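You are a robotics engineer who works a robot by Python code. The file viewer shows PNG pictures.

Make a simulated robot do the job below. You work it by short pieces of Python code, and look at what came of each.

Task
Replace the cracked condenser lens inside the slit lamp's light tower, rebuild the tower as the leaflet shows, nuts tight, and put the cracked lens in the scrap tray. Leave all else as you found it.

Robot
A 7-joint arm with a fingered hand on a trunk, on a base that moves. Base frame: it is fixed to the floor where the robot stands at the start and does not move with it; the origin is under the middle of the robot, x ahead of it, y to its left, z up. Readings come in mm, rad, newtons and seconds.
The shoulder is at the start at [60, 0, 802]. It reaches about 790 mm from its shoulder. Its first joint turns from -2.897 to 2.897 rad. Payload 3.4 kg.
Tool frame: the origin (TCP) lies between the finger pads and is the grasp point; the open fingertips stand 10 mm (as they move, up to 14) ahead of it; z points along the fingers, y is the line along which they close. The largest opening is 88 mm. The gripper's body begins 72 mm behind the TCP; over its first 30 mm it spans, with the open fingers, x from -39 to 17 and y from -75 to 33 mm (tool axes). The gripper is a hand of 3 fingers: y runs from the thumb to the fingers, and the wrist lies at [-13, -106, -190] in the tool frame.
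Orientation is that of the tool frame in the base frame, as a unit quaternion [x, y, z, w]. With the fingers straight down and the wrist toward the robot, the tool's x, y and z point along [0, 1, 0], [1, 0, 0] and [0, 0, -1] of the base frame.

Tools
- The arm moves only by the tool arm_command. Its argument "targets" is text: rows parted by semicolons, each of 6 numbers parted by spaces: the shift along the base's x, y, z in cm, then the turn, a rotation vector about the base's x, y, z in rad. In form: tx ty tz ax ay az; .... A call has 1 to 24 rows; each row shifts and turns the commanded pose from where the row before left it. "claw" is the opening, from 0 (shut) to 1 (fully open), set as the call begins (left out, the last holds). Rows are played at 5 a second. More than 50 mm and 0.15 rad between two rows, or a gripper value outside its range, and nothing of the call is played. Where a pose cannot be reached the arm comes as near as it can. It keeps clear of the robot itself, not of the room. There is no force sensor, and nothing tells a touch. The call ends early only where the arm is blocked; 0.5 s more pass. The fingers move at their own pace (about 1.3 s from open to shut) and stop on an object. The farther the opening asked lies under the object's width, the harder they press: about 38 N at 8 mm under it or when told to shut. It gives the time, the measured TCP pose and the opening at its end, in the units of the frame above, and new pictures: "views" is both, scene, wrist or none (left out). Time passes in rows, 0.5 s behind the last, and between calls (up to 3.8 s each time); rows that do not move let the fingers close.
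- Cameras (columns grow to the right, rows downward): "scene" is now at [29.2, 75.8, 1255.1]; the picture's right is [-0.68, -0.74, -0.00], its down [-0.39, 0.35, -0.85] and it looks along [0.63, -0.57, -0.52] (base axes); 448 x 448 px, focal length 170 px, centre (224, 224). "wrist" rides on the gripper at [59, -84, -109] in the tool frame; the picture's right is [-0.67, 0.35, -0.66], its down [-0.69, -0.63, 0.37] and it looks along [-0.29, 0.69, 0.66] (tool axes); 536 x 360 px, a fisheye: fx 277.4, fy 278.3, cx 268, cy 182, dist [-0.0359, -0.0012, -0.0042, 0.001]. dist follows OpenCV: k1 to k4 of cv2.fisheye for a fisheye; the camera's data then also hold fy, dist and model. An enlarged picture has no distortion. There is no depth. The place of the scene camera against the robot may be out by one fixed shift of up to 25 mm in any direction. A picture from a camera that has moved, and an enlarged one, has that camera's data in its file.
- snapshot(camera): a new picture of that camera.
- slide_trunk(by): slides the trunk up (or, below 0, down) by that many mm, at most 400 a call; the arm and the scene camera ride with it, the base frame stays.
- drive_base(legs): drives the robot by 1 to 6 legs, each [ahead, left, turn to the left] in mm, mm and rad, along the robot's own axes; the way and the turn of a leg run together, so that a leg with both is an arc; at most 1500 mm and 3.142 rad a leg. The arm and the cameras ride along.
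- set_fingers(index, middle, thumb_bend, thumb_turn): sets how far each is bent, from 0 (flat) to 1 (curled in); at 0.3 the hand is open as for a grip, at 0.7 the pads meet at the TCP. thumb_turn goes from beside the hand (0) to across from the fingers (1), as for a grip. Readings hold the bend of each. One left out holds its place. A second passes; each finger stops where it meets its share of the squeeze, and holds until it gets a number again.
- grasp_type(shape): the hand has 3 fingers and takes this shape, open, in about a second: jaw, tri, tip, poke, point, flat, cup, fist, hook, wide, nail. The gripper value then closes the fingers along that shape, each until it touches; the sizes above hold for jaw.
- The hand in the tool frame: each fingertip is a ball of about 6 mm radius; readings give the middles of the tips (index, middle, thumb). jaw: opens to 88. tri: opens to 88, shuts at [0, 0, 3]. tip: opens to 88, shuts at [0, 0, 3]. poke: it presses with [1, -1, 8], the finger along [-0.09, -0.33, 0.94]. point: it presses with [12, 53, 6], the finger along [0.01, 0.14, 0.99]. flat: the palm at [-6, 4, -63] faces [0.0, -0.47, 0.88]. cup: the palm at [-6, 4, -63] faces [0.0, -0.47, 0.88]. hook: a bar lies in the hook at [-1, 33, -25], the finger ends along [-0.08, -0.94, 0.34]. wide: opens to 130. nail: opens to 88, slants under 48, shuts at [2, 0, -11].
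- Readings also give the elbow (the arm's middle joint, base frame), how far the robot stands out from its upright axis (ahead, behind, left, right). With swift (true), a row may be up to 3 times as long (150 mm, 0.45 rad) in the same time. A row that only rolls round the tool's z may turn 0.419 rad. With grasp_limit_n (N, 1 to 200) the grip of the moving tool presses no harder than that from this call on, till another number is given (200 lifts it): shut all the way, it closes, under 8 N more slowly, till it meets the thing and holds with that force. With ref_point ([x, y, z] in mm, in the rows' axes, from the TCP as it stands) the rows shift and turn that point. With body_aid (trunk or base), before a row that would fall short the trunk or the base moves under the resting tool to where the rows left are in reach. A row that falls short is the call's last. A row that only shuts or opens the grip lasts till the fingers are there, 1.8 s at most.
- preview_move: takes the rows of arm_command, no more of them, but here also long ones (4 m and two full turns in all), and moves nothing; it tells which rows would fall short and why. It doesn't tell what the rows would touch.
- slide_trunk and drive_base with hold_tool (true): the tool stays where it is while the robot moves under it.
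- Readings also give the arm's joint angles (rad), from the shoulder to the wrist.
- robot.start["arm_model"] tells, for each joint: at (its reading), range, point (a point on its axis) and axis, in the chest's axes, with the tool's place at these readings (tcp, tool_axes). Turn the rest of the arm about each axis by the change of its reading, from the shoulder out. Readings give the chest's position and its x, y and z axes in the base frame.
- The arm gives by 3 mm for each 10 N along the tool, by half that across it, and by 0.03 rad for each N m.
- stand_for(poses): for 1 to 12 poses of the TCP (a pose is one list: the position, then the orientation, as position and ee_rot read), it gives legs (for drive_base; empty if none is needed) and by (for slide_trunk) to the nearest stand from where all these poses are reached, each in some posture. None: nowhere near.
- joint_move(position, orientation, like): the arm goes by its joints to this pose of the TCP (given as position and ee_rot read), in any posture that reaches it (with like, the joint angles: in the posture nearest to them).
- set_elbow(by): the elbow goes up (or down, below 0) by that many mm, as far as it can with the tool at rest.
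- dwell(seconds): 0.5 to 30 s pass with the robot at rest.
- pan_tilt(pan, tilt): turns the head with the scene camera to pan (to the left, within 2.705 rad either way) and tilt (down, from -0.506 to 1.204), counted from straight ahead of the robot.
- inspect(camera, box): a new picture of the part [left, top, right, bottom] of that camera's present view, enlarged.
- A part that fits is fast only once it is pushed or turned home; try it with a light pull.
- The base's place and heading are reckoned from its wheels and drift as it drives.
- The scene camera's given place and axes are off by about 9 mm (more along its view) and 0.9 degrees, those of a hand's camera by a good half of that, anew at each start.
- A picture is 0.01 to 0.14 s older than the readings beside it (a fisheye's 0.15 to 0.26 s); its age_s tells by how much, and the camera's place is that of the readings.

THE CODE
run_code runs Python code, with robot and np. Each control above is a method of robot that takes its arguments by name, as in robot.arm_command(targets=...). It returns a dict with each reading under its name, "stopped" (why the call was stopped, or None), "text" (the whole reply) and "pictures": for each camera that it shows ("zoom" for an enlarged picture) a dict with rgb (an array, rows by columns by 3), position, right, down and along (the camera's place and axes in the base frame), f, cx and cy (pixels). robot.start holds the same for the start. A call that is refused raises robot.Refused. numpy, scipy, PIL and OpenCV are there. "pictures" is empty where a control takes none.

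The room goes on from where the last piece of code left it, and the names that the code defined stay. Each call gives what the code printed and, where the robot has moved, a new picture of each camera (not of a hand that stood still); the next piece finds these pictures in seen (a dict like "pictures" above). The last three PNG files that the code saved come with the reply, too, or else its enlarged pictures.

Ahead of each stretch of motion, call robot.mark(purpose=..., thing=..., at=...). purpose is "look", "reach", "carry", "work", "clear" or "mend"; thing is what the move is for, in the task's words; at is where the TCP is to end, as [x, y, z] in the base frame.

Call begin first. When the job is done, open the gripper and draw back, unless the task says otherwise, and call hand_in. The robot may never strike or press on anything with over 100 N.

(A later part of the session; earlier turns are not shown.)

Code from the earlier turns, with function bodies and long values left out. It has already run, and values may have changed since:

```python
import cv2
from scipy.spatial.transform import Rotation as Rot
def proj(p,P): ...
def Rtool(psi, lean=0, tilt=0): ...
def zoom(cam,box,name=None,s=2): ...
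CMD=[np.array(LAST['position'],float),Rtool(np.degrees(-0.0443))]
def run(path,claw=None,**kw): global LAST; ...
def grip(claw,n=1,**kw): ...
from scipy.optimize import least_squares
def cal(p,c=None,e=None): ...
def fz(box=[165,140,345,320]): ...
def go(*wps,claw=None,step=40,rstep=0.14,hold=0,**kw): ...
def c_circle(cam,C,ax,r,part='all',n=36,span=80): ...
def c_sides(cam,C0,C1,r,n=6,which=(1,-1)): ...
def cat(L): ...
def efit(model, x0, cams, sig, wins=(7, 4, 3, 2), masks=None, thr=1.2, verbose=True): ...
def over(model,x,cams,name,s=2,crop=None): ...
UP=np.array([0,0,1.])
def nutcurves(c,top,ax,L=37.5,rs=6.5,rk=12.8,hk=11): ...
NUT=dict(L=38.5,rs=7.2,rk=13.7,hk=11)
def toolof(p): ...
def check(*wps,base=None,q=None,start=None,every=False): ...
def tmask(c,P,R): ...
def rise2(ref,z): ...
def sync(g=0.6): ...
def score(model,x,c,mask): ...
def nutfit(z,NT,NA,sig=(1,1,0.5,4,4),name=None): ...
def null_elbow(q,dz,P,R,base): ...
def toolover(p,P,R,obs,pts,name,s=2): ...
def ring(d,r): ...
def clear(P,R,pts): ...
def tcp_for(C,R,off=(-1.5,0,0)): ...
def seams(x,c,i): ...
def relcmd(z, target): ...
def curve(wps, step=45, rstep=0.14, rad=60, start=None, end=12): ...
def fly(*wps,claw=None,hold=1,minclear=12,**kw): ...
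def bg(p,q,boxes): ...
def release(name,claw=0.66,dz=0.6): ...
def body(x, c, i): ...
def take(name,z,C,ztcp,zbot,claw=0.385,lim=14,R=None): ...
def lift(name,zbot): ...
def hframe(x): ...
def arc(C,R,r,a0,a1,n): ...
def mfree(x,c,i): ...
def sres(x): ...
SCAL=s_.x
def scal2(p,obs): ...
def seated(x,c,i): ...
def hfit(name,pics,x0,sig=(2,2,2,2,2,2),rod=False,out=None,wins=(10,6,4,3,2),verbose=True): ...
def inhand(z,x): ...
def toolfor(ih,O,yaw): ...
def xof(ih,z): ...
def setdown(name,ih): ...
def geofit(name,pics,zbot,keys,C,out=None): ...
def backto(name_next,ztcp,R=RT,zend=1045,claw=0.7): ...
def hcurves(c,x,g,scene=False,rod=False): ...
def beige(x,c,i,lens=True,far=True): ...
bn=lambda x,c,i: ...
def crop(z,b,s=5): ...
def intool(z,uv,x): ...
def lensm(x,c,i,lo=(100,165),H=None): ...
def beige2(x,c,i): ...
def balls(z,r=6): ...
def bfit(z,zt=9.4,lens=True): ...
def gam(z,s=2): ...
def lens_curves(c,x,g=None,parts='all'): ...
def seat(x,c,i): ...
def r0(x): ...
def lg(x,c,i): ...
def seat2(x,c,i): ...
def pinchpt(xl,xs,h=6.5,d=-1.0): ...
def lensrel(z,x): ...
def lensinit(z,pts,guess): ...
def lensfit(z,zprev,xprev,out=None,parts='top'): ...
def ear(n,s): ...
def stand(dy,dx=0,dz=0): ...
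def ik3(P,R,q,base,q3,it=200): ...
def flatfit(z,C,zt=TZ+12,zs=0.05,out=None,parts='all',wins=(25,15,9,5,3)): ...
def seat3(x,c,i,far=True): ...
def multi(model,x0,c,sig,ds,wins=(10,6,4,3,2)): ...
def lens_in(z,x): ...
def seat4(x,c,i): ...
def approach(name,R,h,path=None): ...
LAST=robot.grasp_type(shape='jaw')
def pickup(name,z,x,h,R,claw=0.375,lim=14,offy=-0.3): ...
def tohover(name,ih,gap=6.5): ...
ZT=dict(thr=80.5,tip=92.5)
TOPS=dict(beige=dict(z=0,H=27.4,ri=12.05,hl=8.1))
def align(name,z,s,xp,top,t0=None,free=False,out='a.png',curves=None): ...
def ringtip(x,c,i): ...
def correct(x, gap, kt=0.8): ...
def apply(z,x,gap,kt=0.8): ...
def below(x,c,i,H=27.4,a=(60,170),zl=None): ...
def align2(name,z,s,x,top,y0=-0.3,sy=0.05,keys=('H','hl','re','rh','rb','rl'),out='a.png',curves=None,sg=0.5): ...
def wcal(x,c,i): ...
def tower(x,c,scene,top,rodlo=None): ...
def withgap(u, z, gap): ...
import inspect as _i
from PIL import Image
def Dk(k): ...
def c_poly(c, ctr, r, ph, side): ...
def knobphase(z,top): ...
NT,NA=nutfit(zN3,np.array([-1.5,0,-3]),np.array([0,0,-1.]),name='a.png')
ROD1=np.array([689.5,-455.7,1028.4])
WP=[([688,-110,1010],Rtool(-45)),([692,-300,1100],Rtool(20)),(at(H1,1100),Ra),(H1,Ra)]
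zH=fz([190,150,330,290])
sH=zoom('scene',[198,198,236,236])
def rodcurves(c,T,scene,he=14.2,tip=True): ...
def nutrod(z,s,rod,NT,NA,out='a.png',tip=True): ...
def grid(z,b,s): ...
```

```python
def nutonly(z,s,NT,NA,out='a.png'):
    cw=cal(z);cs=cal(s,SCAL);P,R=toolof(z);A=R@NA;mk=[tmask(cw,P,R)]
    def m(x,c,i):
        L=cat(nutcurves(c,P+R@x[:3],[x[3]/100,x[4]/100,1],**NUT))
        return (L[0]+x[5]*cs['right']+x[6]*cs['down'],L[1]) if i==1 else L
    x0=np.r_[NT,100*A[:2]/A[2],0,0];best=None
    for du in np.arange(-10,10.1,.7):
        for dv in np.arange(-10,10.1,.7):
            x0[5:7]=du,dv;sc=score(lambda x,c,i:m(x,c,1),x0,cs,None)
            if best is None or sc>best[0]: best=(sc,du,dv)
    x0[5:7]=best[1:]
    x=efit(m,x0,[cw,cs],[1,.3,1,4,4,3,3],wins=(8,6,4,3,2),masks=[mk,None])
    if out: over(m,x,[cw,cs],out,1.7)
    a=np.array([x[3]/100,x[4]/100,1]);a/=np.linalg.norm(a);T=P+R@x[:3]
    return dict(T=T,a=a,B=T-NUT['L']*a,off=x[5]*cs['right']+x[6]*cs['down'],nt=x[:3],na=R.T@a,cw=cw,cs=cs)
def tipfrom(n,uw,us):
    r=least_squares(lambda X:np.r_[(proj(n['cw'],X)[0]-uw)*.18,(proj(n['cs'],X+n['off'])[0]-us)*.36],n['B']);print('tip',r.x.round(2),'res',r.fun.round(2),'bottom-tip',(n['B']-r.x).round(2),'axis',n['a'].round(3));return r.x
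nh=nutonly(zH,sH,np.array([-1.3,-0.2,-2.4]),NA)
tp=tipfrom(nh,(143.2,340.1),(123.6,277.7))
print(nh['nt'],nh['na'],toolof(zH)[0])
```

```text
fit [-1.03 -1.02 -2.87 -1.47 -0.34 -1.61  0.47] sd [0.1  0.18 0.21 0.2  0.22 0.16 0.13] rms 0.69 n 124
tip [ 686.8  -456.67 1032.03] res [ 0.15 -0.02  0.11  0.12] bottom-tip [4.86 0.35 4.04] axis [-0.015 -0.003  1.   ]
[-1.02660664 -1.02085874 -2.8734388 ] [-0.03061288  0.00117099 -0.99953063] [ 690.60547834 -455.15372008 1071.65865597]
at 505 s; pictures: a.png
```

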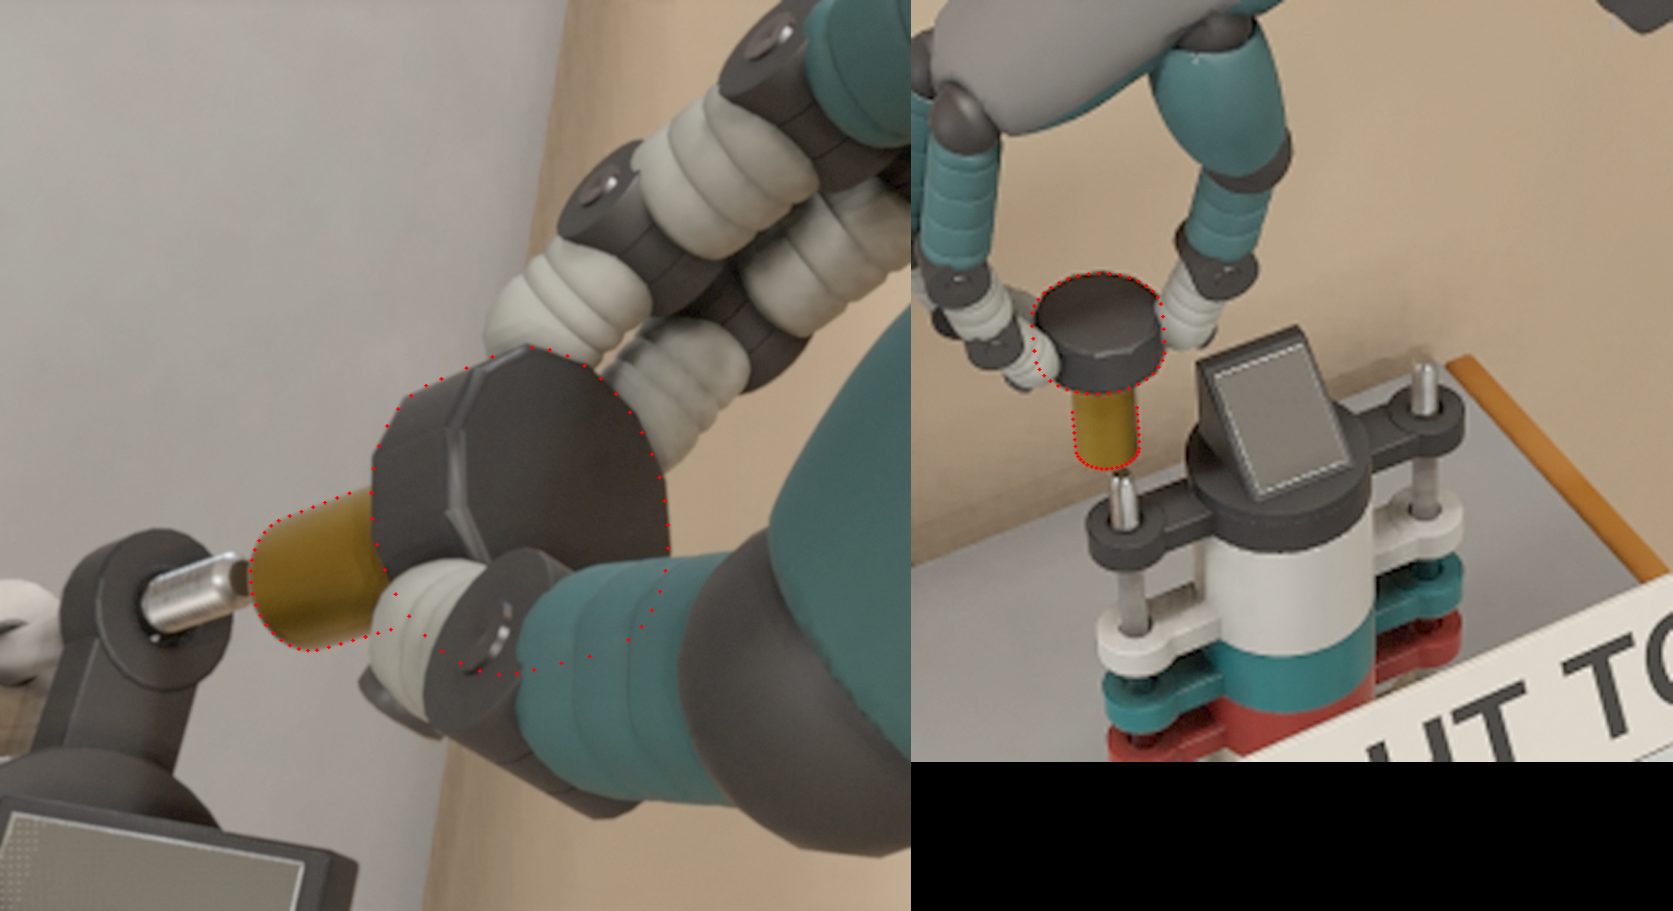

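```python
def nutmove(z,n,tip,gap,kt=0.8):
    c=np.cross(n['a'],UP);D=Rot.from_rotvec(kt*c).as_matrix();P=toolof(z)[0]
    Pn=tip+gap*UP+D@(P-n['B']);print('shift',(Pn-P).round(2));return z['cmd'][0]+Pn-P,D@z['cmd'][1]
Pc,Rc=nutmove(zH,nh,tp,2.2)
go((Pc,Rc),hold=1)
zH2=fz([190,150,330,290]); sH2=zoom('scene',[198,198,236,236])
nh2=nutonly(zH2,sH2,nh['nt'],nh['na'])
Image.fromarray(np.hstack([grid(zH2,(90,280,190,380),8),grid(sH2,(84,240,164,320),10)])).save('b.png')
print(nh2['B'],nh2['a'],proj(nh2['cw'],nh2['B']),proj(nh2['cs'],nh2['B']+nh2['off']))
```

```text
shift [-4.44 -0.26 -1.83]
t 505.4 pos [ 684.3 -456.2 1070.1] psi 70.0 err [-0.4 -1.3  1.1] [-0.02  0.07 -0.04] w 21.5 q [ 0.92  0.74  0.75  1.16  0.18  1.38 -1.63] elb [360.5, -458.9, 1278.1] chest z 1103.4  
fit [-0.94 -1.42 -3.49 -0.53  0.2  -1.05  1.49] sd [0.09 0.16 0.19 0.2  0.22 0.15 0.12] rms 0.66 n 125
[ 687.71028558 -457.22808576 1035.50217726] [-0.00525433  0.00201708  0.99998416] [[181.4119361  343.56199564]] [[124.82031798 272.0833127 ]]
at 505 s; pictures: scene, wrist, a.png, b.png
```

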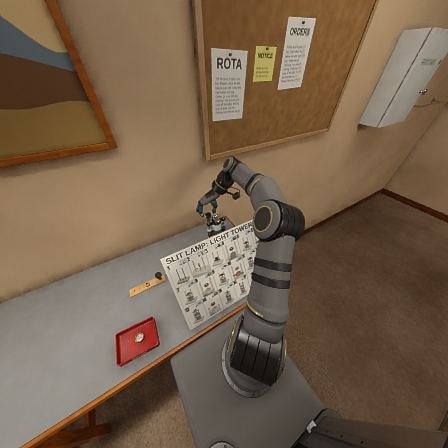

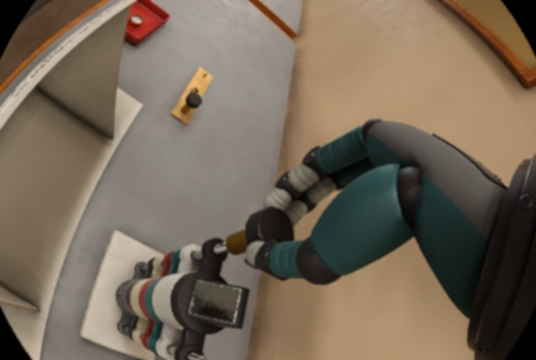

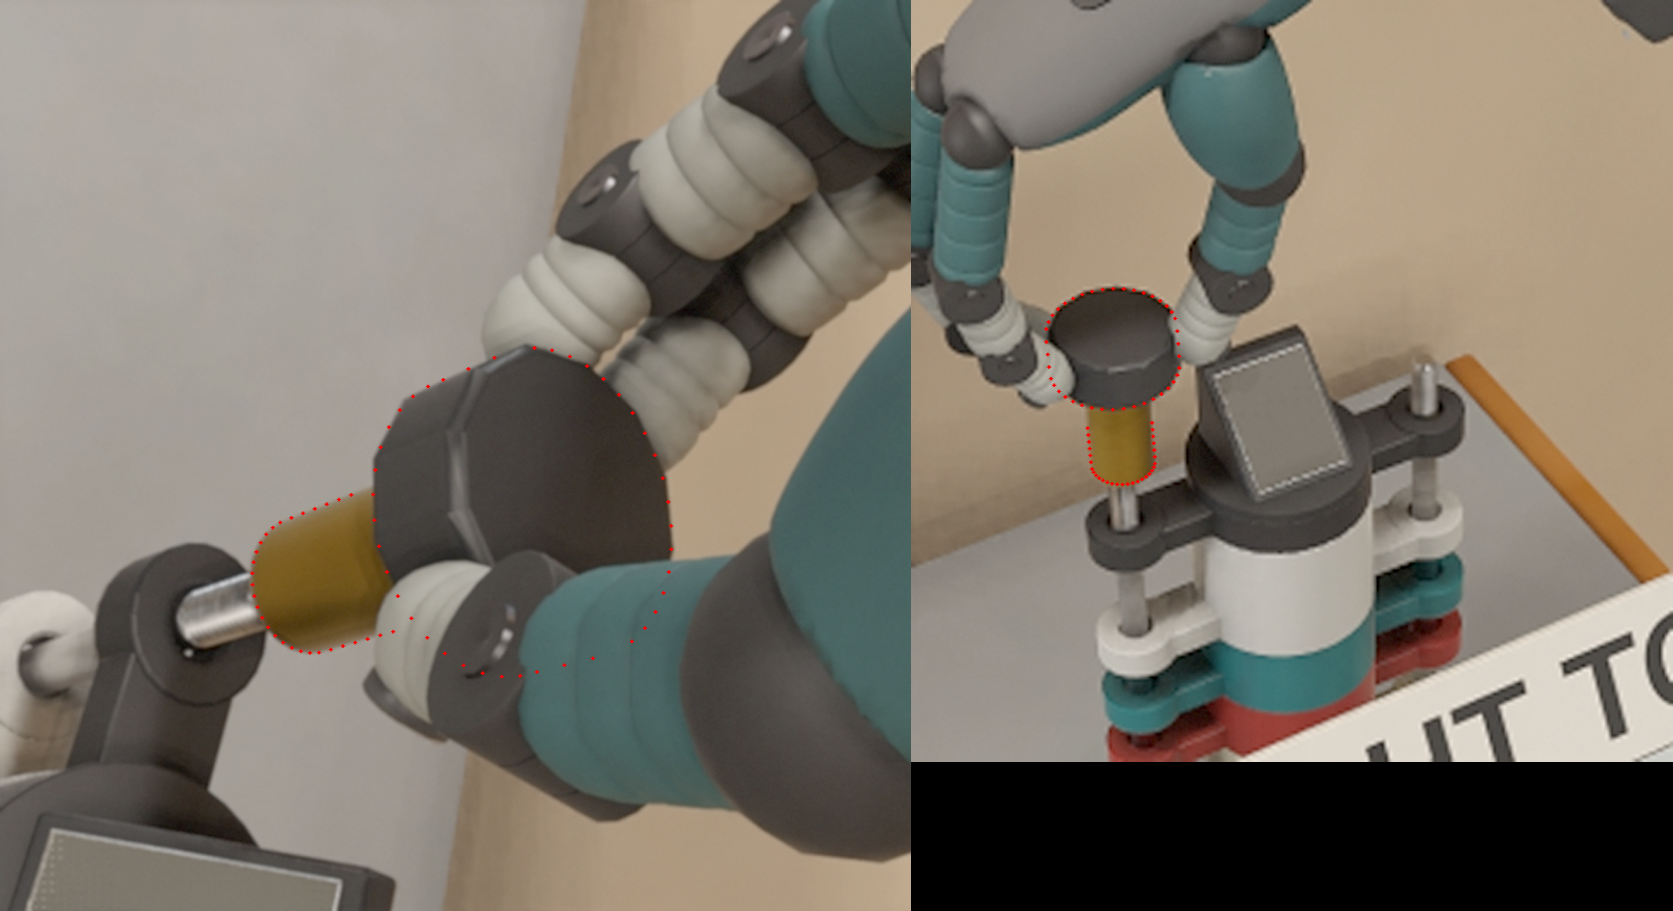

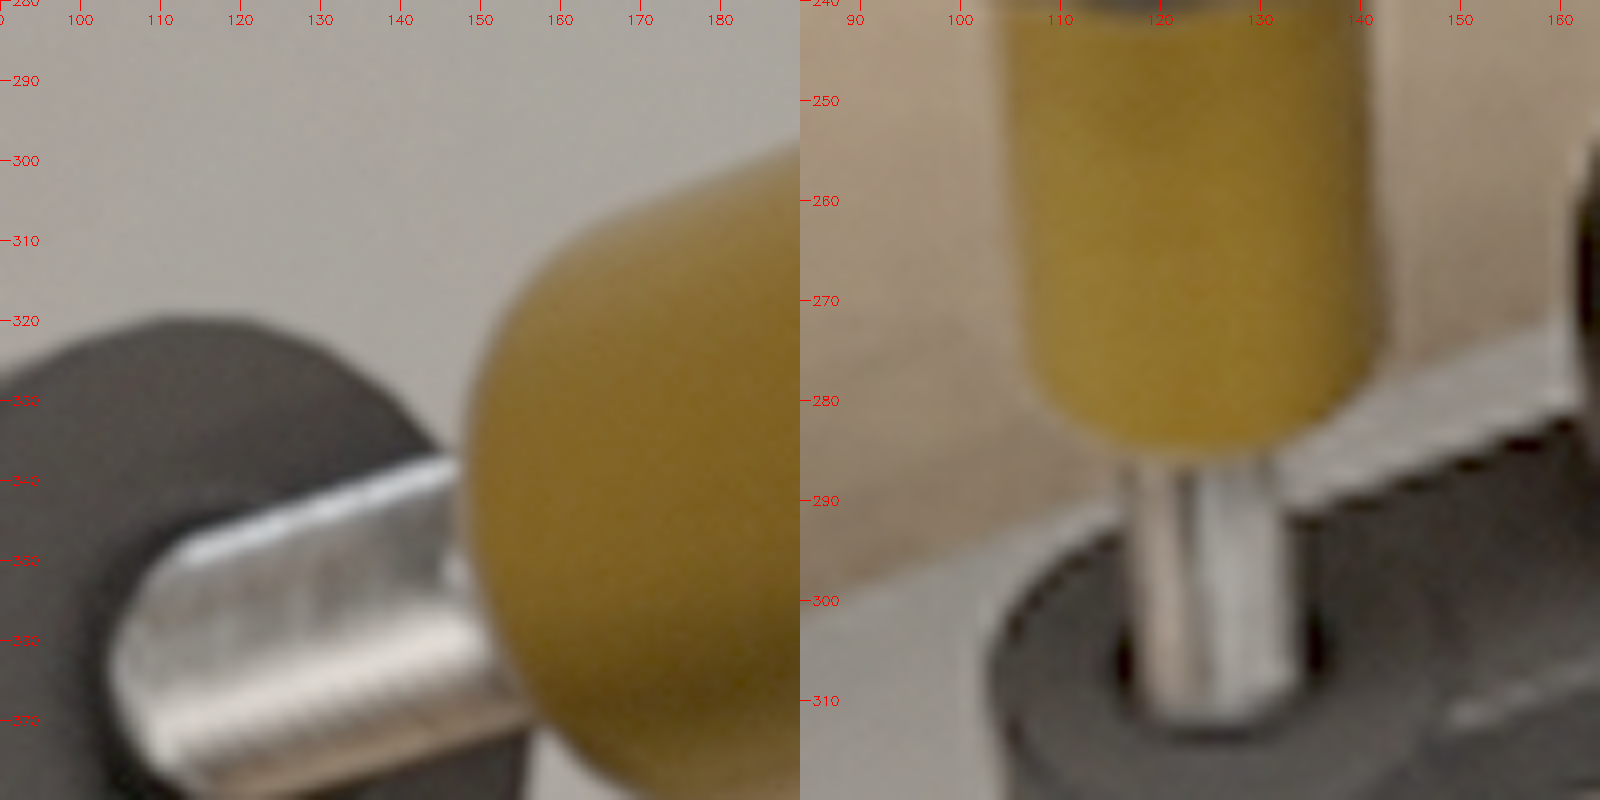

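```python
tp2=tipfrom(nh2,(164.5,348.7),(123.6,277.7))
d=(tp2-nh2['B'])[:2]*0.7; print(d)
Pc=CMD[0]+np.r_[d,0]; Rc=CMD[1].copy()
run([(Pc+[0,0,-k],Rc) for k in (1,3,5,7.5,10,11.5,11.5)])
zH3=fz([190,150,330,290]); sH3=zoom('scene',[198,198,236,236])
nh3=nutonly(zH3,sH3,nh2['nt'],nh2['na'])
print(nh3['B'],nh3['a'],LAST['fingertips'])
```

```text
tip [ 687.95 -457.21 1031.55] res [ 0.82 -0.08  0.56  0.67] bottom-tip [-0.24 -0.02  3.95] axis [-0.005  0.002  1.   ]
[0.1663586  0.01308906]
t 507.1 pos [ 685.8 -454.7 1058.3] psi 70.0 err [0.9 0.2 0.8] [-0.02  0.07 -0.04] w 20.4 q [ 0.93  0.74  0.75  1.19  0.17  1.35 -1.64] elb [360.3, -461.4, 1278.3] chest z 1103.4  
fit [-0.49 -2.03 -3.95 -1.44  1.76 -1.81  0.89] sd [0.09 0.17 0.19 0.2  0.23 0.15 0.12] rms 0.75 n 123
[ 686.33484558 -456.76642326 1023.21742677] [-0.01440966  0.01759031  0.99974144] [[4.8, 15.3, 3.3], [-8.8, 16.0, 3.2], [-0.7, -17.6, 2.2]]
at 507 s; pictures: scene, wrist, a.png
```

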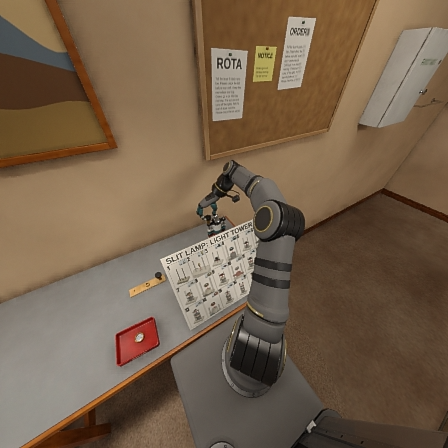

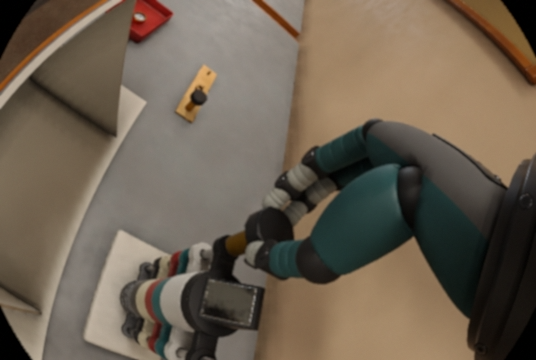

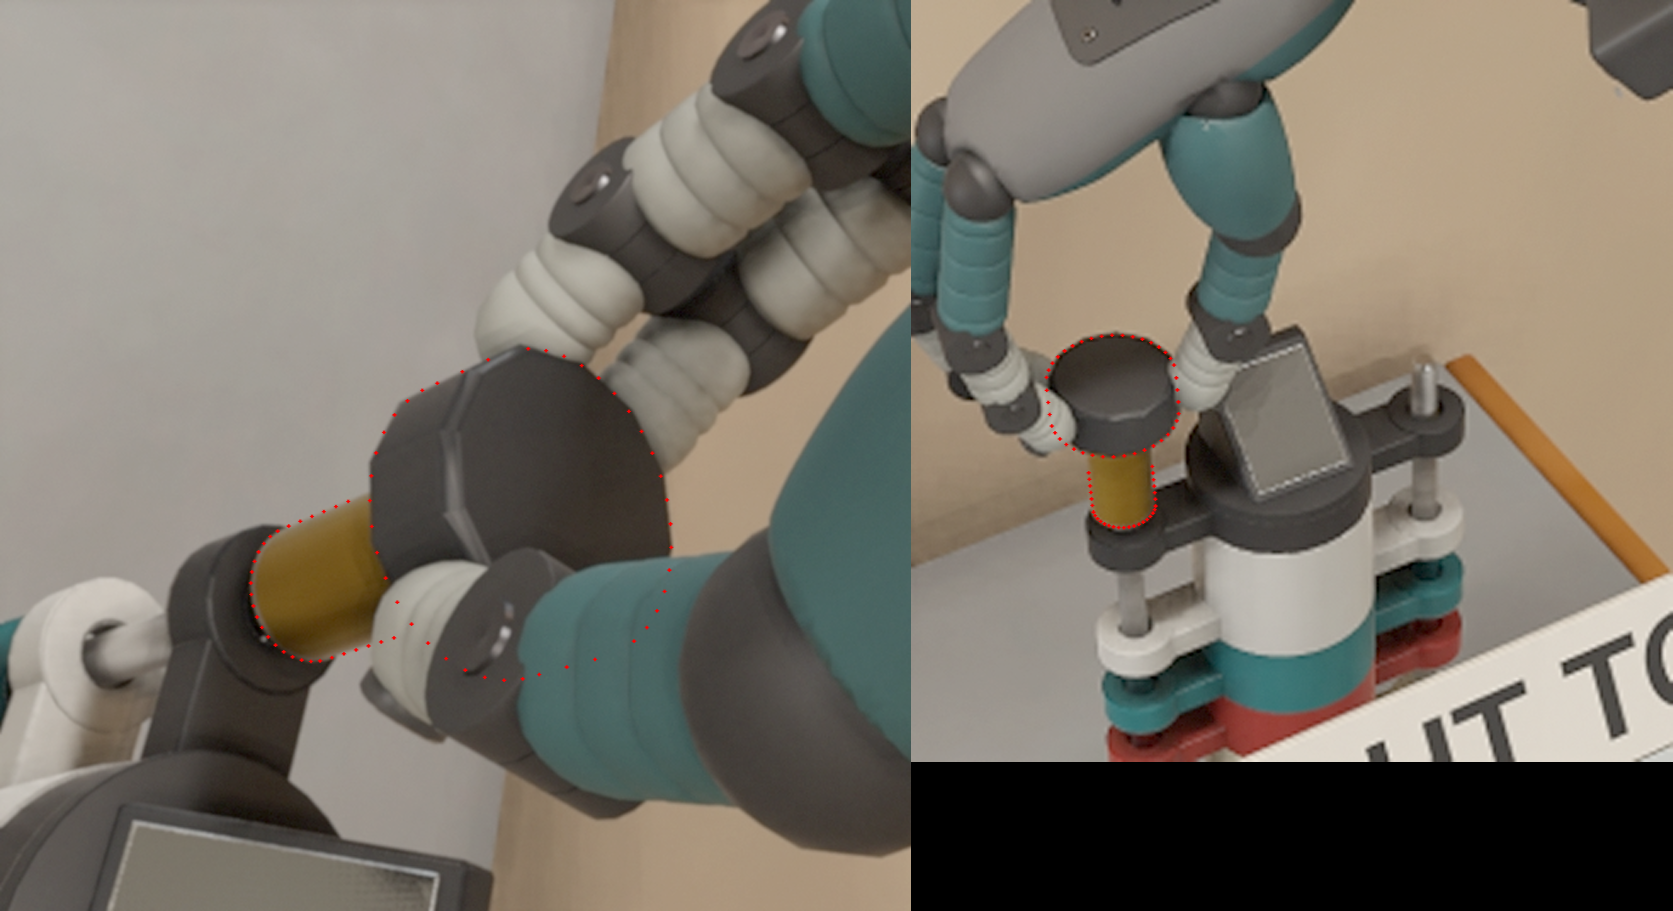

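```python
SB=[198,198,236,236]
def reg(s,ref,box=(150,335,330,440)):
    # shift of the tower's lower part between two head pictures (px), and its turn
    f=lambda z:cv2.GaussianBlur(z['rgb'].astype(np.float32).mean(2),(0,0),1)
    a,b=f(ref),f(s);m=np.zeros(a.shape,np.uint8);m[box[1]:box[3],box[0]:box[2]]=1
    W=np.eye(2,3,dtype=np.float32);cc,W=cv2.findTransformECC(a,b,W,cv2.MOTION_TRANSLATION,(3,100,1e-6),m,1);return W[:,2],cc
CS0=cal(sH,SCAL);OFF0=nh['off']
def nutz(s,rod,z0,out=None,box=(150,335,330,410)):
    d,cc=reg(s,sH,box);c=dict(CS0);c['rgb']=s['rgb'];c['cx']=c['cx']+d[0];c['cy']=c['cy']+d[1]
    m=lambda x,c,i:cat(nutcurves(c,np.r_[x[:3]]+OFF0,[x[3]/100,x[4]/100,1],**NUT))
    x=multi(m,np.r_[rod[:2],z0,0,0],c,[.3,.3,3,1,1],[(0,0,k) for k in(-3,-1.5,0,1.5,3)],wins=(6,4,3,2))
    if out: over(m,x,[c],out,2)
    print('tower shift px',d.round(2),round(cc,3),'top z',round(x[2],2),'bottom above tip',round(x[2]-NUT['L']-rod[2],2));return x
print('ear top below tip', )
from scipy.optimize import brentq
for k in (13,14,15): print(k,proj(CS0,tp-[0,0,k]+OFF0))
nutz(sH2,tp,1073); x=nutz(sH3,tp,1061,'a.png')
```

```text
ear top below tip
13 [[126.19028379 303.43095114]]
14 [[126.36458921 305.35877278]]
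15 [[126.53857156 307.28302126]]
score 23.7 [ 686.59 -457.13 1073.28   -0.17    0.28]
tower shift px [-0.13 -0.02] 1.0 top z 1073.28 bottom above tip 2.75
score 23.2 [ 686.81 -456.5  1060.4    -0.22   -0.19]
tower shift px [-0.03  0.11] 1.0 top z 1060.4 bottom above tip -10.12
at 507 s; pictures: a.png
```

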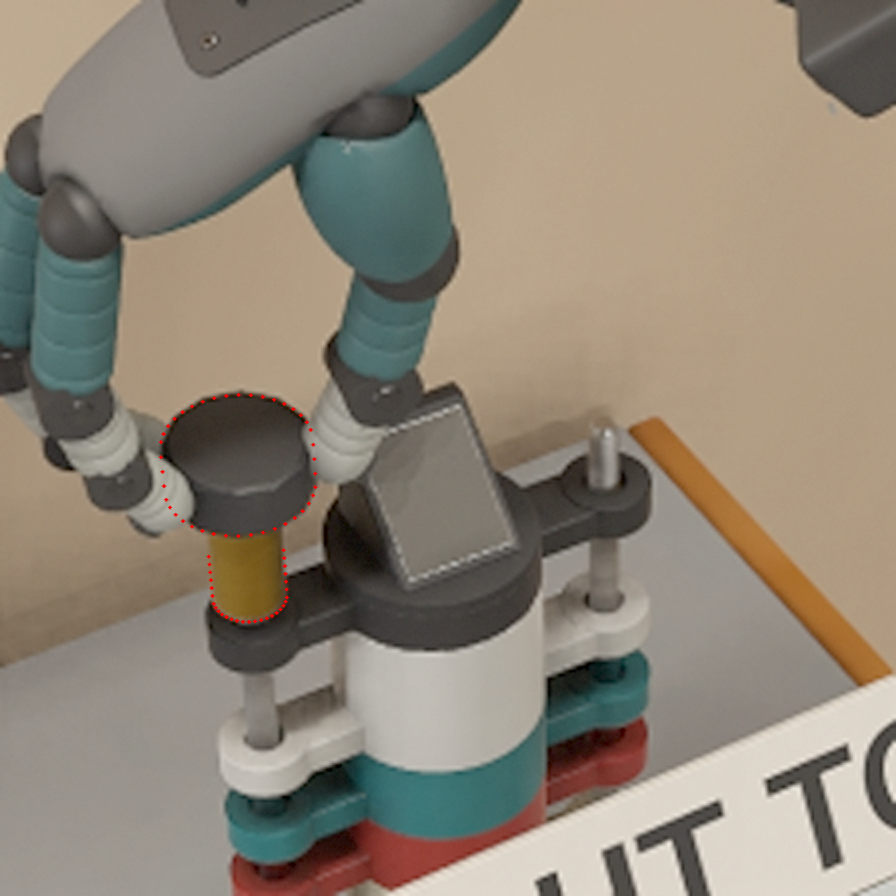

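```python
robot.mark(purpose='work',thing='left nut: screw it on',at=[688,-456,1055])
OFFT=np.array([-1.7,-0.4,2.5]); R70=CMD[1].copy(); C70=CMD[0]+R70@OFFT; print(C70)
CT={70:np.array([686.9,-456.1]),-6:np.array([688.7,-455.5]),-125:np.array([688.6,-455.6])}
def cen(psi,CT):
    ks=sorted(CT);return np.array([np.interp(psi,ks,[CT[k][i] for k in ks]) for i in (0,1)])
def screwpath(p0,p1,z0,z1,Rref,pref,CT,off=OFFT,dps=8.3):
    n=int(np.ceil(abs(p1-p0)/dps));w=np.r_[.5,np.ones(n-1),.5];f=np.cumsum(w)/w.sum();out=[]
    for t in f:
        p=p0+(p1-p0)*t;R=Rot.from_euler('z',p-pref,degrees=True).as_matrix()@Rref
        out.append((np.r_[cen(p,CT),z0+(z1-z0)*t]-R@off,R))
    return out
zc=C70[2]-0.8
p=screwpath(70,-10,zc,zc-0.4,R70,70,CT); run(p+[p[-1]])
zH4=fz([190,150,330,290]); sH4=zoom('scene',SB)
print(LAST['fingertips']); nutfit(zH4,nh3['nt'],nh3['na'],name='b.png'); x=nutz(sH4,tp,1060,'a.png')
```

```text
[ 686.4132384  -455.88226008 1055.06075826]
t 509.8 pos [ 690.  -455.5 1056.7] psi -10.1 err [ 0.6 -1.7  0.4] [ 0.11  0.19 -0.07] w 20.0 q [ 0.66  0.2   0.38  1.83  0.02  0.48 -0.2 ] elb [304.5, -355.9, 1350.1] chest z 1103.4  
[[5.7, 15.6, 2.8], [-8.8, 16.0, 3.2], [0.4, -17.6, 1.0]]
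score 18.3 top [-0.24 -2.53 -4.24] axis [-0.052  0.007 -0.999] bottom [ 1.78 -2.8  34.21]
score 20.9 [ 686.81 -456.6  1060.09    2.43   -1.12]
tower shift px [0.52 0.05] 0.987 top z 1060.09 bottom above tip -10.44
at 510 s; pictures: scene, wrist, b.png, a.png
```

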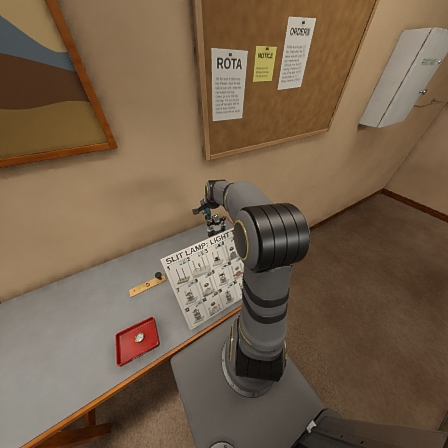

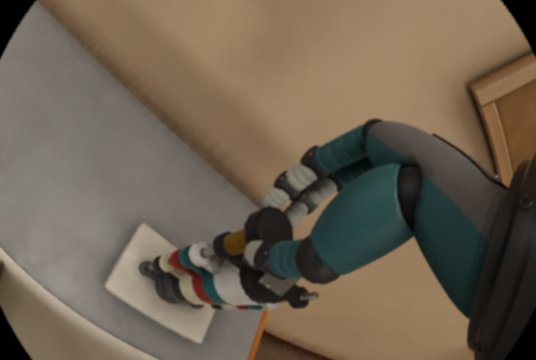

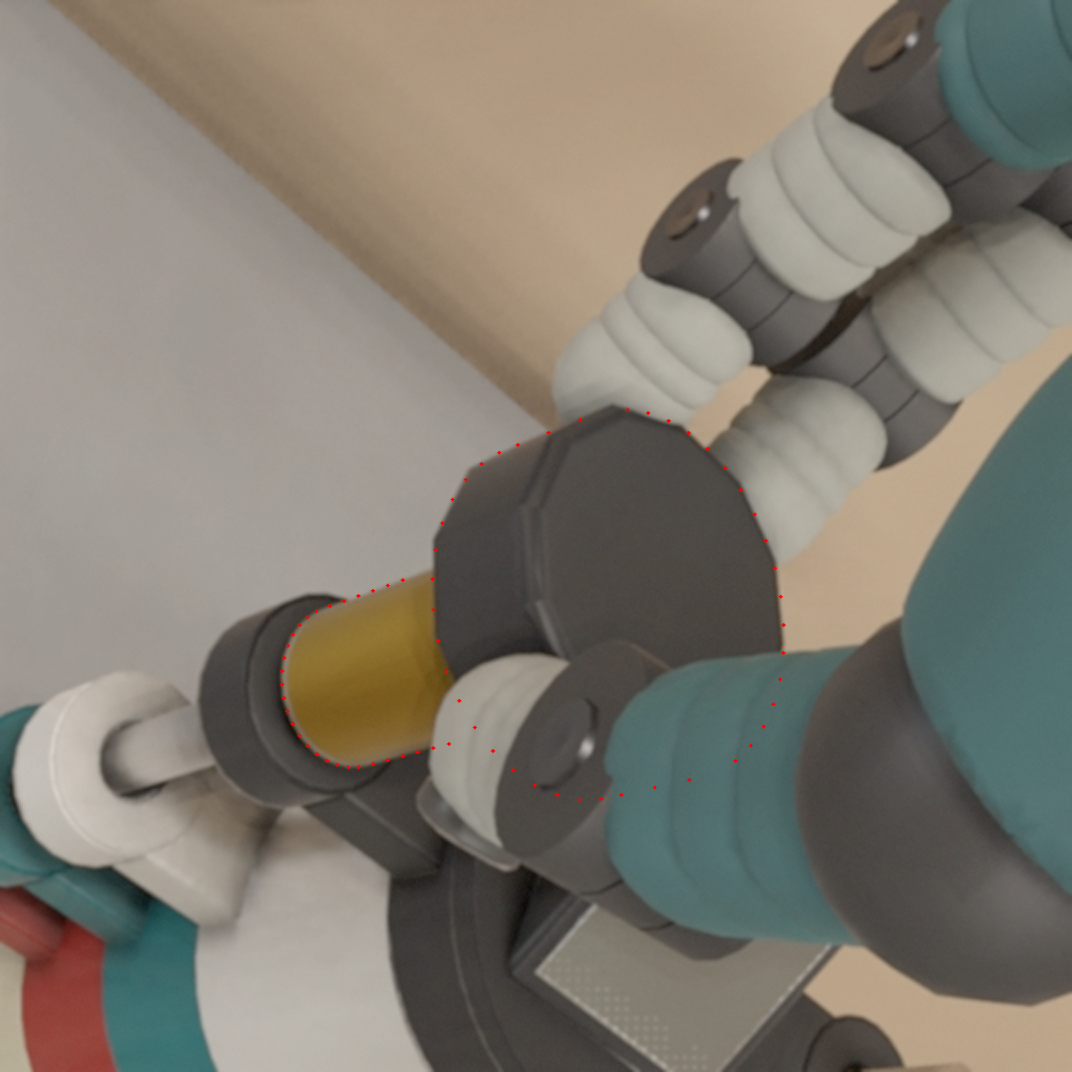

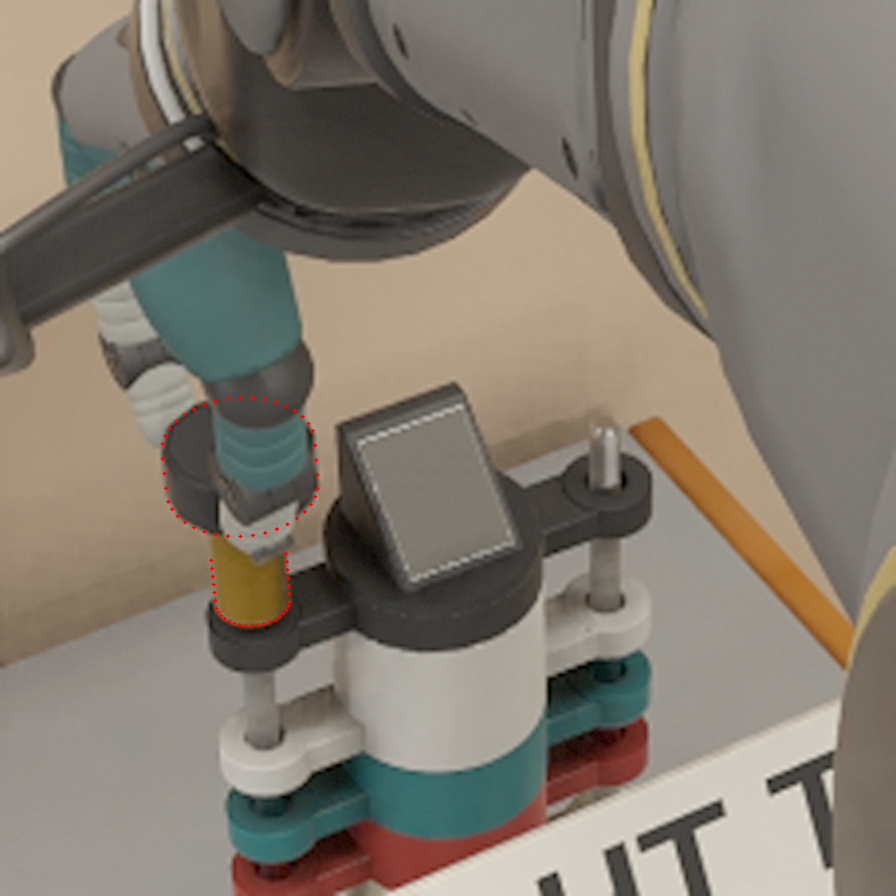

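```python
CT[-6]=np.array([688.1,-455.2]); CT[-125]=np.array([688.3,-455.4])
p=screwpath(-10,-125,zc-0.4,zc-0.8,R70,70,CT); run(p+[p[-1]])
zH5=fz([190,150,330,290]); sH5=zoom('scene',SB)
print(LAST['fingertips']); nutfit(zH5,nh3['nt'],nh3['na'],name='b.png'); x=nutz(sH5,tp,1060,'a.png')
```

```text
t 513.6 pos [ 691.  -457.8 1056.3] psi -124.7 err [ 1.5 -1.1  0.4] [0.17 0.04 0.3 ] w 21.1 q [ 0.04  0.77 -0.03  0.97 -0.53  1.74  2.05] elb [436.5, -332.4, 1265.9] chest z 1102.0  
[[5.9, 16.5, 2.5], [-8.8, 16.0, 3.2], [1.7, -17.3, 2.9]]
score 17.6 top [ 1.12 -2.59 -4.4 ] axis [-0.062  0.003 -0.998] bottom [ 3.51 -2.71 34.03]
Traceback (most recent call last):
  File "code204", line 4, in <module>
    print(LAST['fingertips']); nutfit(zH5,nh3['nt'],nh3['na'],name='b.png'); x=nutz(sH5,tp,1060,'a.png')
                                                                               ~~~~^^^^^^^^^^^^^^^^^^^^^
  File "code202", line 9, in nutz
    d,cc=reg(s,sH,box);c=dict(CS0);c['rgb']=s['rgb'];c['cx']=c['cx']+d[0];c['cy']=c['cy']+d[1]
         ~~~^^^^^^^^^^
  File "code202", line 6, in reg
    W=np.eye(2,3,dtype=np.float32);cc,W=cv2.findTransformECC(a,b,W,cv2.MOTION_TRANSLATION,(3,100,1e-6),m,1);return W[:,2],cc
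                                        ~~~~~~~~~~~~~~~~~~~~^^^^^^^^^^^^^^^^^^^^^^^^^^^^^^^^^^^^^^^^^^^^^^^
cv2.error: OpenCV(4.12.0) /io/opencv/modules/video/src/ecc.cpp:589: error: (-7:Iterations do not converge) The algorithm stopped before its convergence. The correlation is going to be minimized. Images may be uncorrelated or non-overlapped in function 'findTransformECC'
at 514 s; pictures: scene, wrist, b.png
```

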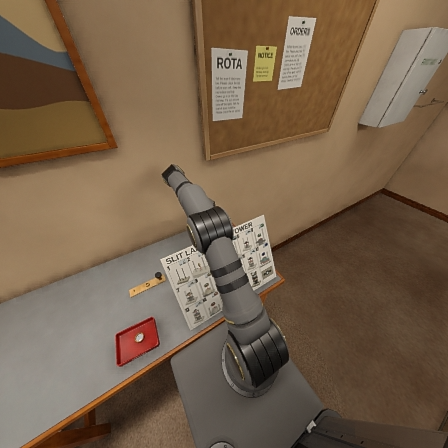

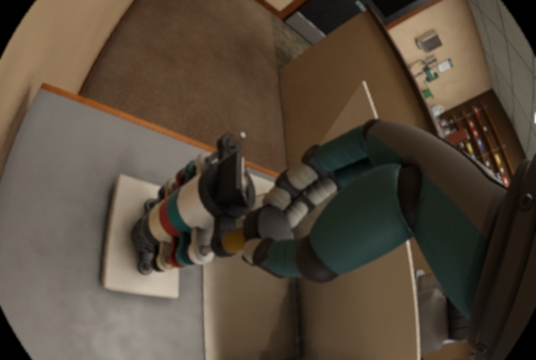

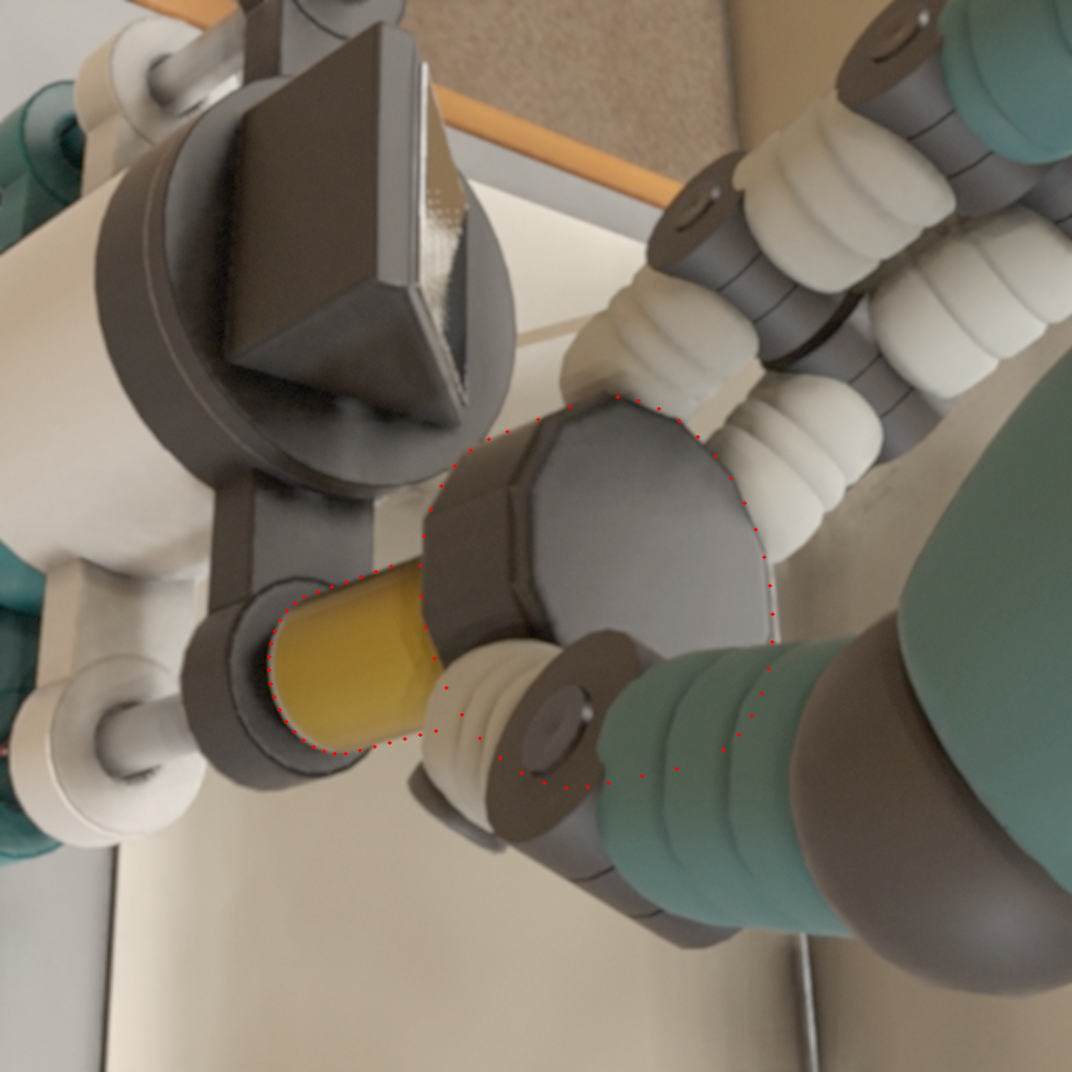

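```python
CT[-125]=np.array([689.4,-456.2]); CT[70]=np.array([686.9,-456.2]); CT[90]=np.array([686.6,-456.4])
OFFT=np.array([-1.7,-0.3,0])
def gp(psi,z,CT): R=Rtool(psi);return (np.r_[cen(psi,CT),z]-R@OFFT,R)
def regrip(p0,p1,z,CT,claw=0.48,up=7):
    s=np.sign(p1-p0);grip(claw,n=2)
    n=int(np.ceil(abs(p1-p0-16*s)/21));ps=np.linspace(p0+8*s,p1-8*s,n+1)
    path=[gp(p0+2*s,z+up*.6,CT)]+[gp(p,z+up,CT) for p in ps]+[gp(p1-2*s,z+up*.4,CT),gp(p1,z,CT),gp(p1,z,CT)]
    return path
q=check(gp(-60,1063,CT),gp(10,1063,CT),gp(88,1056,CT))
P,R=toolof(zH5); ph=knobphase(zH5,P+R@np.array([1.12,-2.59,-4.4])); print('flats at',(ph+15)%30)
```

```text
{'upper': 172, 'fore': 117, 'wrist': 86, 'cam': 73, 'palm': 97, 'fing': 76, '-err': 0, 'q6': 49, 'q4': 91} end q [ 0.75  0.88  0.64  0.91  0.14  1.65 -1.84] elbow [ 400. -455. 1246.]
vertex azimuth 10.1 amp 0.14
vertex azimuth 4.4 amp 0.1
flats at 22.78454023801379
at 514 s; pictures: none, as the robot has not moved
```

```python
def swing(p0,p1,z,CT,claw=0.48,up=7):
    s=np.sign(p1-p0);U=np.r_[(cen(p0,CT)+cen(p1,CT))/2,z+up]
    n=int(np.ceil(abs(p1-p0-16*s)/19));ps=np.linspace(p0+8*s,p1-8*s,n+1)
    a=gp(p0,z,CT)
    path=[a,a,((a[0]+U)/2,Rtool(p0+2*s))]+[(U,Rtool(p)) for p in ps]+[gp(p1-2*s,z+up*.4,CT),gp(p1,z,CT),gp(p1,z,CT)]
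    return run(path,claw)
ZG=1056.2
swing(-125,83,ZG,CT)
zK=fz([190,150,330,290]); sK=zoom('scene',SB)
P,R=toolof(zK); nt,na=nutfit(zK,np.array([-1.5,-.5,-3]),R.T@UP,sig=(1.5,1.5,.5,1,1),name='b.png'); x=nutz(sK,tp,1060,'a.png')
print('flats',(knobphase(zK,P+R@nt)+15)%30)
```

```text
t 517.7 pos [ 686.3 -456.  1056.6] psi 83.0 err [ 1.2 -0.2  0.4] [0. 0. 0.] w 42.1 q [ 0.78  0.86  0.65  0.96  0.15  1.58 -1.78] elb [392.1, -451.8, 1253.9] chest z 1102.4  
score 18.2 top [-1.27 -3.   -3.13] axis [-0.025  0.011 -1.   ] bottom [-0.3  -3.43 35.36]
score 24.9 [ 686.79 -456.58 1059.88    2.46   -1.28]
tower shift px [0.23 0.51] 0.999 top z 1059.88 bottom above tip -10.65
vertex azimuth 13.3 amp 0.17
vertex azimuth 12.4 amp 0.13
flats 27.900036553170622
at 518 s; pictures: scene, wrist, b.png, a.png
```

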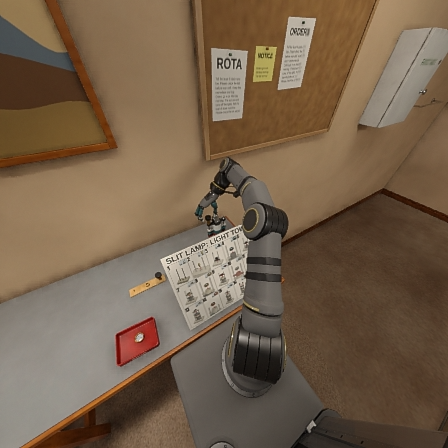

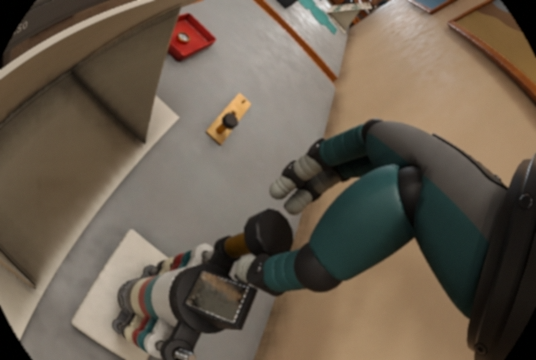

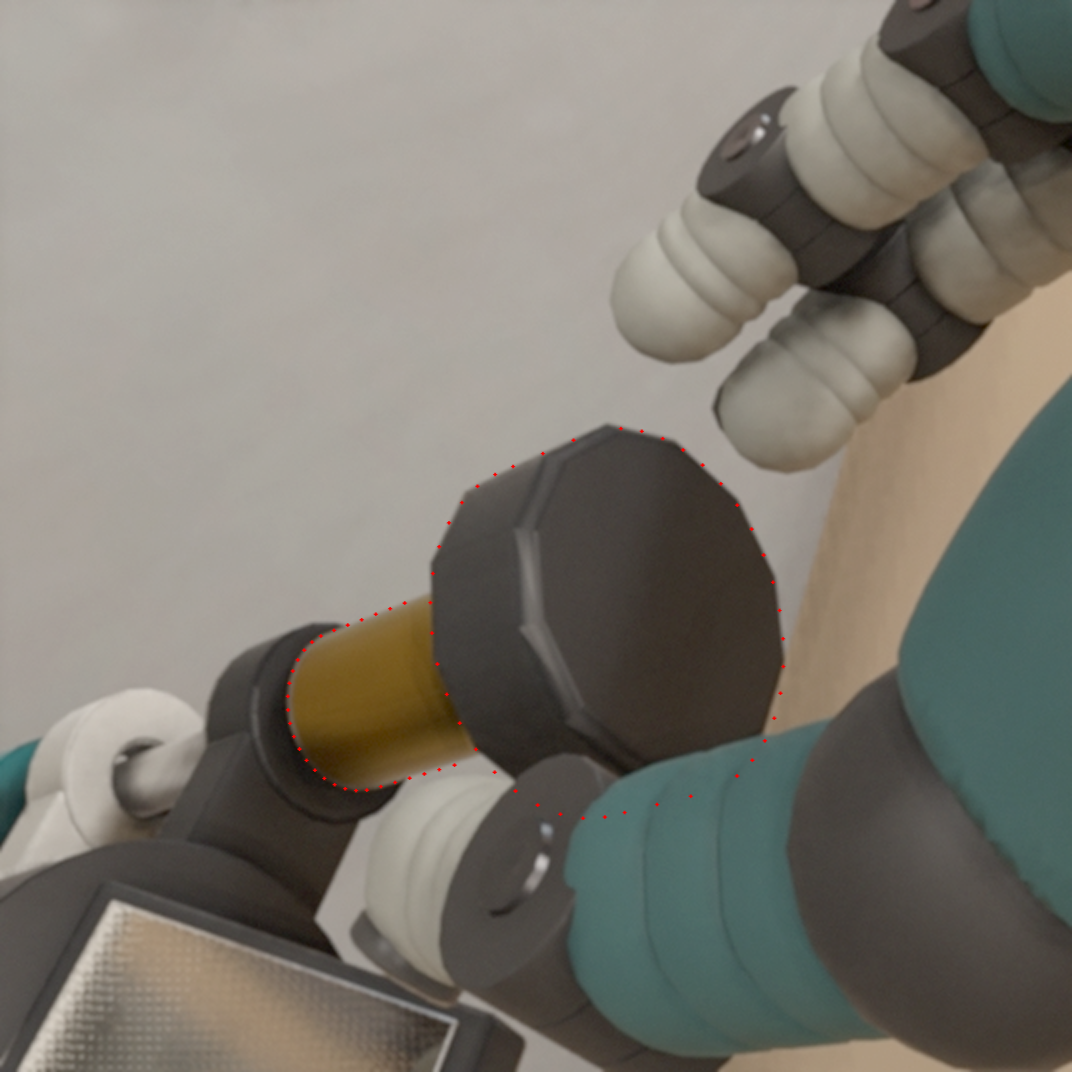

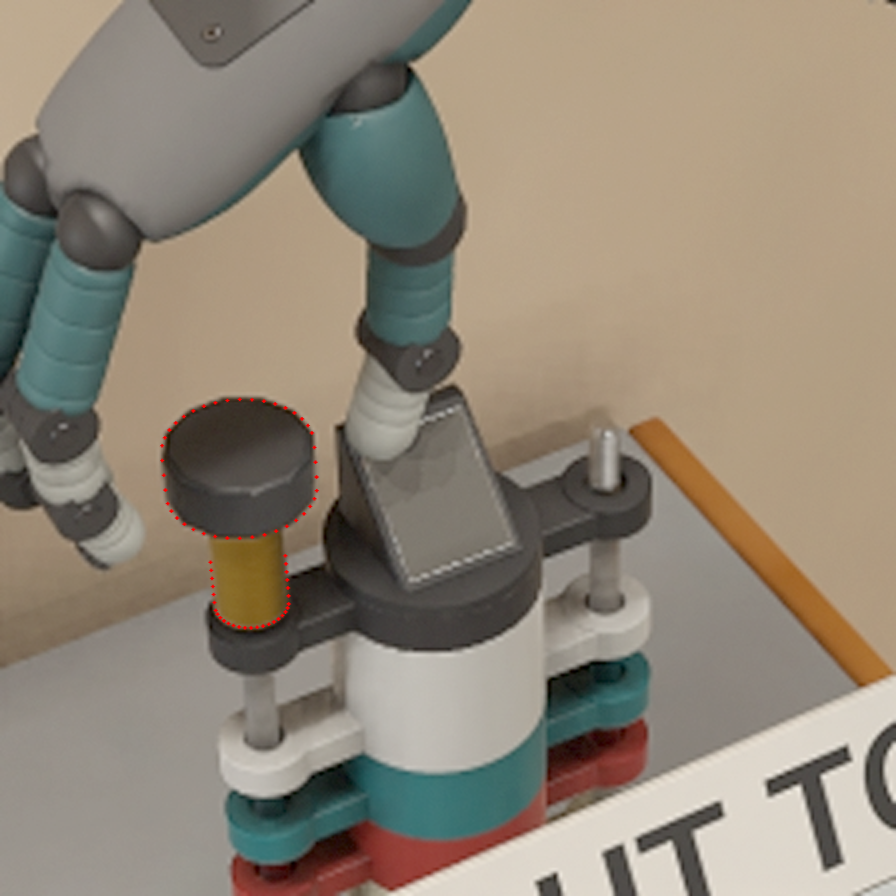

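```python
CT[70]=np.array([686.8,-456.8]); CT[90]=np.array([686.7,-457.6])
def turn(p0,p1,z,CT,claw=0.21,lim=14,dps=8.3):
    a=gp(p0,z,CT);run([a]*3,claw,grasp_limit_n=lim)
    p=screwpath(p0,p1,z,z-abs(p1-p0)/360,Rtool(0),0,CT,OFFT,dps);run(p+[p[-1]]);print('  tips',LAST['fingertips'])
    return z-abs(p1-p0)/360
def look(rod,ztop,nm=None):
    z=fz([190,150,330,290]);s=zoom('scene',SB);P,R=toolof(z)
    nt,na=nutfit(z,np.array([-1.5,-.5,-3]),R.T@UP,sig=(1.5,1.5,.5,1,1),name=nm and 'b.png');x=nutz(s,rod,ztop,nm and 'a.png')
    fl=(knobphase(z,P+R@nt)+15)%30;print('flats',round(fl,1));return z,s,nt,x,fl
ZG=1055.6
ZG=turn(84,-126,ZG,CT); zE=fz([190,150,330,290]); nutfit(zE,np.array([-1,-1,-3]),np.array([0,0,-1.]),name='c.png')
swing(-126,84,ZG,CT); L1=look(tp,1059.3,True)
```

```text
t 518.8 pos [ 685.6 -456.9 1055.8] psi 84.0 err [ 0.5 -0.   0.2] [ 0.1  -0.23  0.04] w 24.5 q [ 0.78  0.87  0.65  0.94  0.14  1.6  -1.79] elb [396.2, -456.7, 1252.7] chest z 1102.4  
t 522.3 pos [ 690.2 -453.9 1057.1] psi -24.9 err [0.9 0.  1.8] [ 0.06 -0.1   0.13] w 22.7 q [ 0.4   0.18  0.16  1.85 -0.24  0.48  0.32] elb [306.7, -342.3, 1351.8] chest z 1102.9  
t 525.4 pos [ 692.1 -459.2 1055.4] psi -126.0 err [ 1.5 -1.8  0.4] [-0.18  0.18 -0.  ] w 21.3 q [ 0.01  0.76 -0.1   0.99 -0.5   1.71  2.08] elb [433.2, -326.8, 1267.4] chest z 1101.9  
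  tips [[4.7, 15.5, 3.2], [-8.8, 16.1, 2.8], [-0.2, -16.2, 2.2]]
score 17.4 top [-1.82 -2.05 -3.6 ] axis [-0.027  0.012 -1.   ] bottom [-0.77 -2.52 34.88]
t 530.2 pos [ 685.8 -457.  1056.8] psi 83.9 err [ 0.7 -0.1  1.8] [ 0.01  0.11 -0.07] w 42.7 q [ 0.75  0.86  0.6   0.94  0.18  1.61 -1.81] elb [396.4, -452.7, 1251.9] chest z 1102.1  
score 18.6 top [-1.63 -1.75 -1.34] axis [-0.028  0.003 -1.   ] bottom [-0.55 -1.85 37.15]
score 24.9 [ 686.78 -456.54 1059.4     2.6    -1.34]
tower shift px [ 0.14 -0.93] 0.999 top z 1059.4 bottom above tip -11.12
vertex azimuth 14.1 amp 0.16
vertex azimuth 19.3 amp 0.07
flats 0.5
at 530 s; pictures: scene, wrist, c.png, b.png, a.png
```

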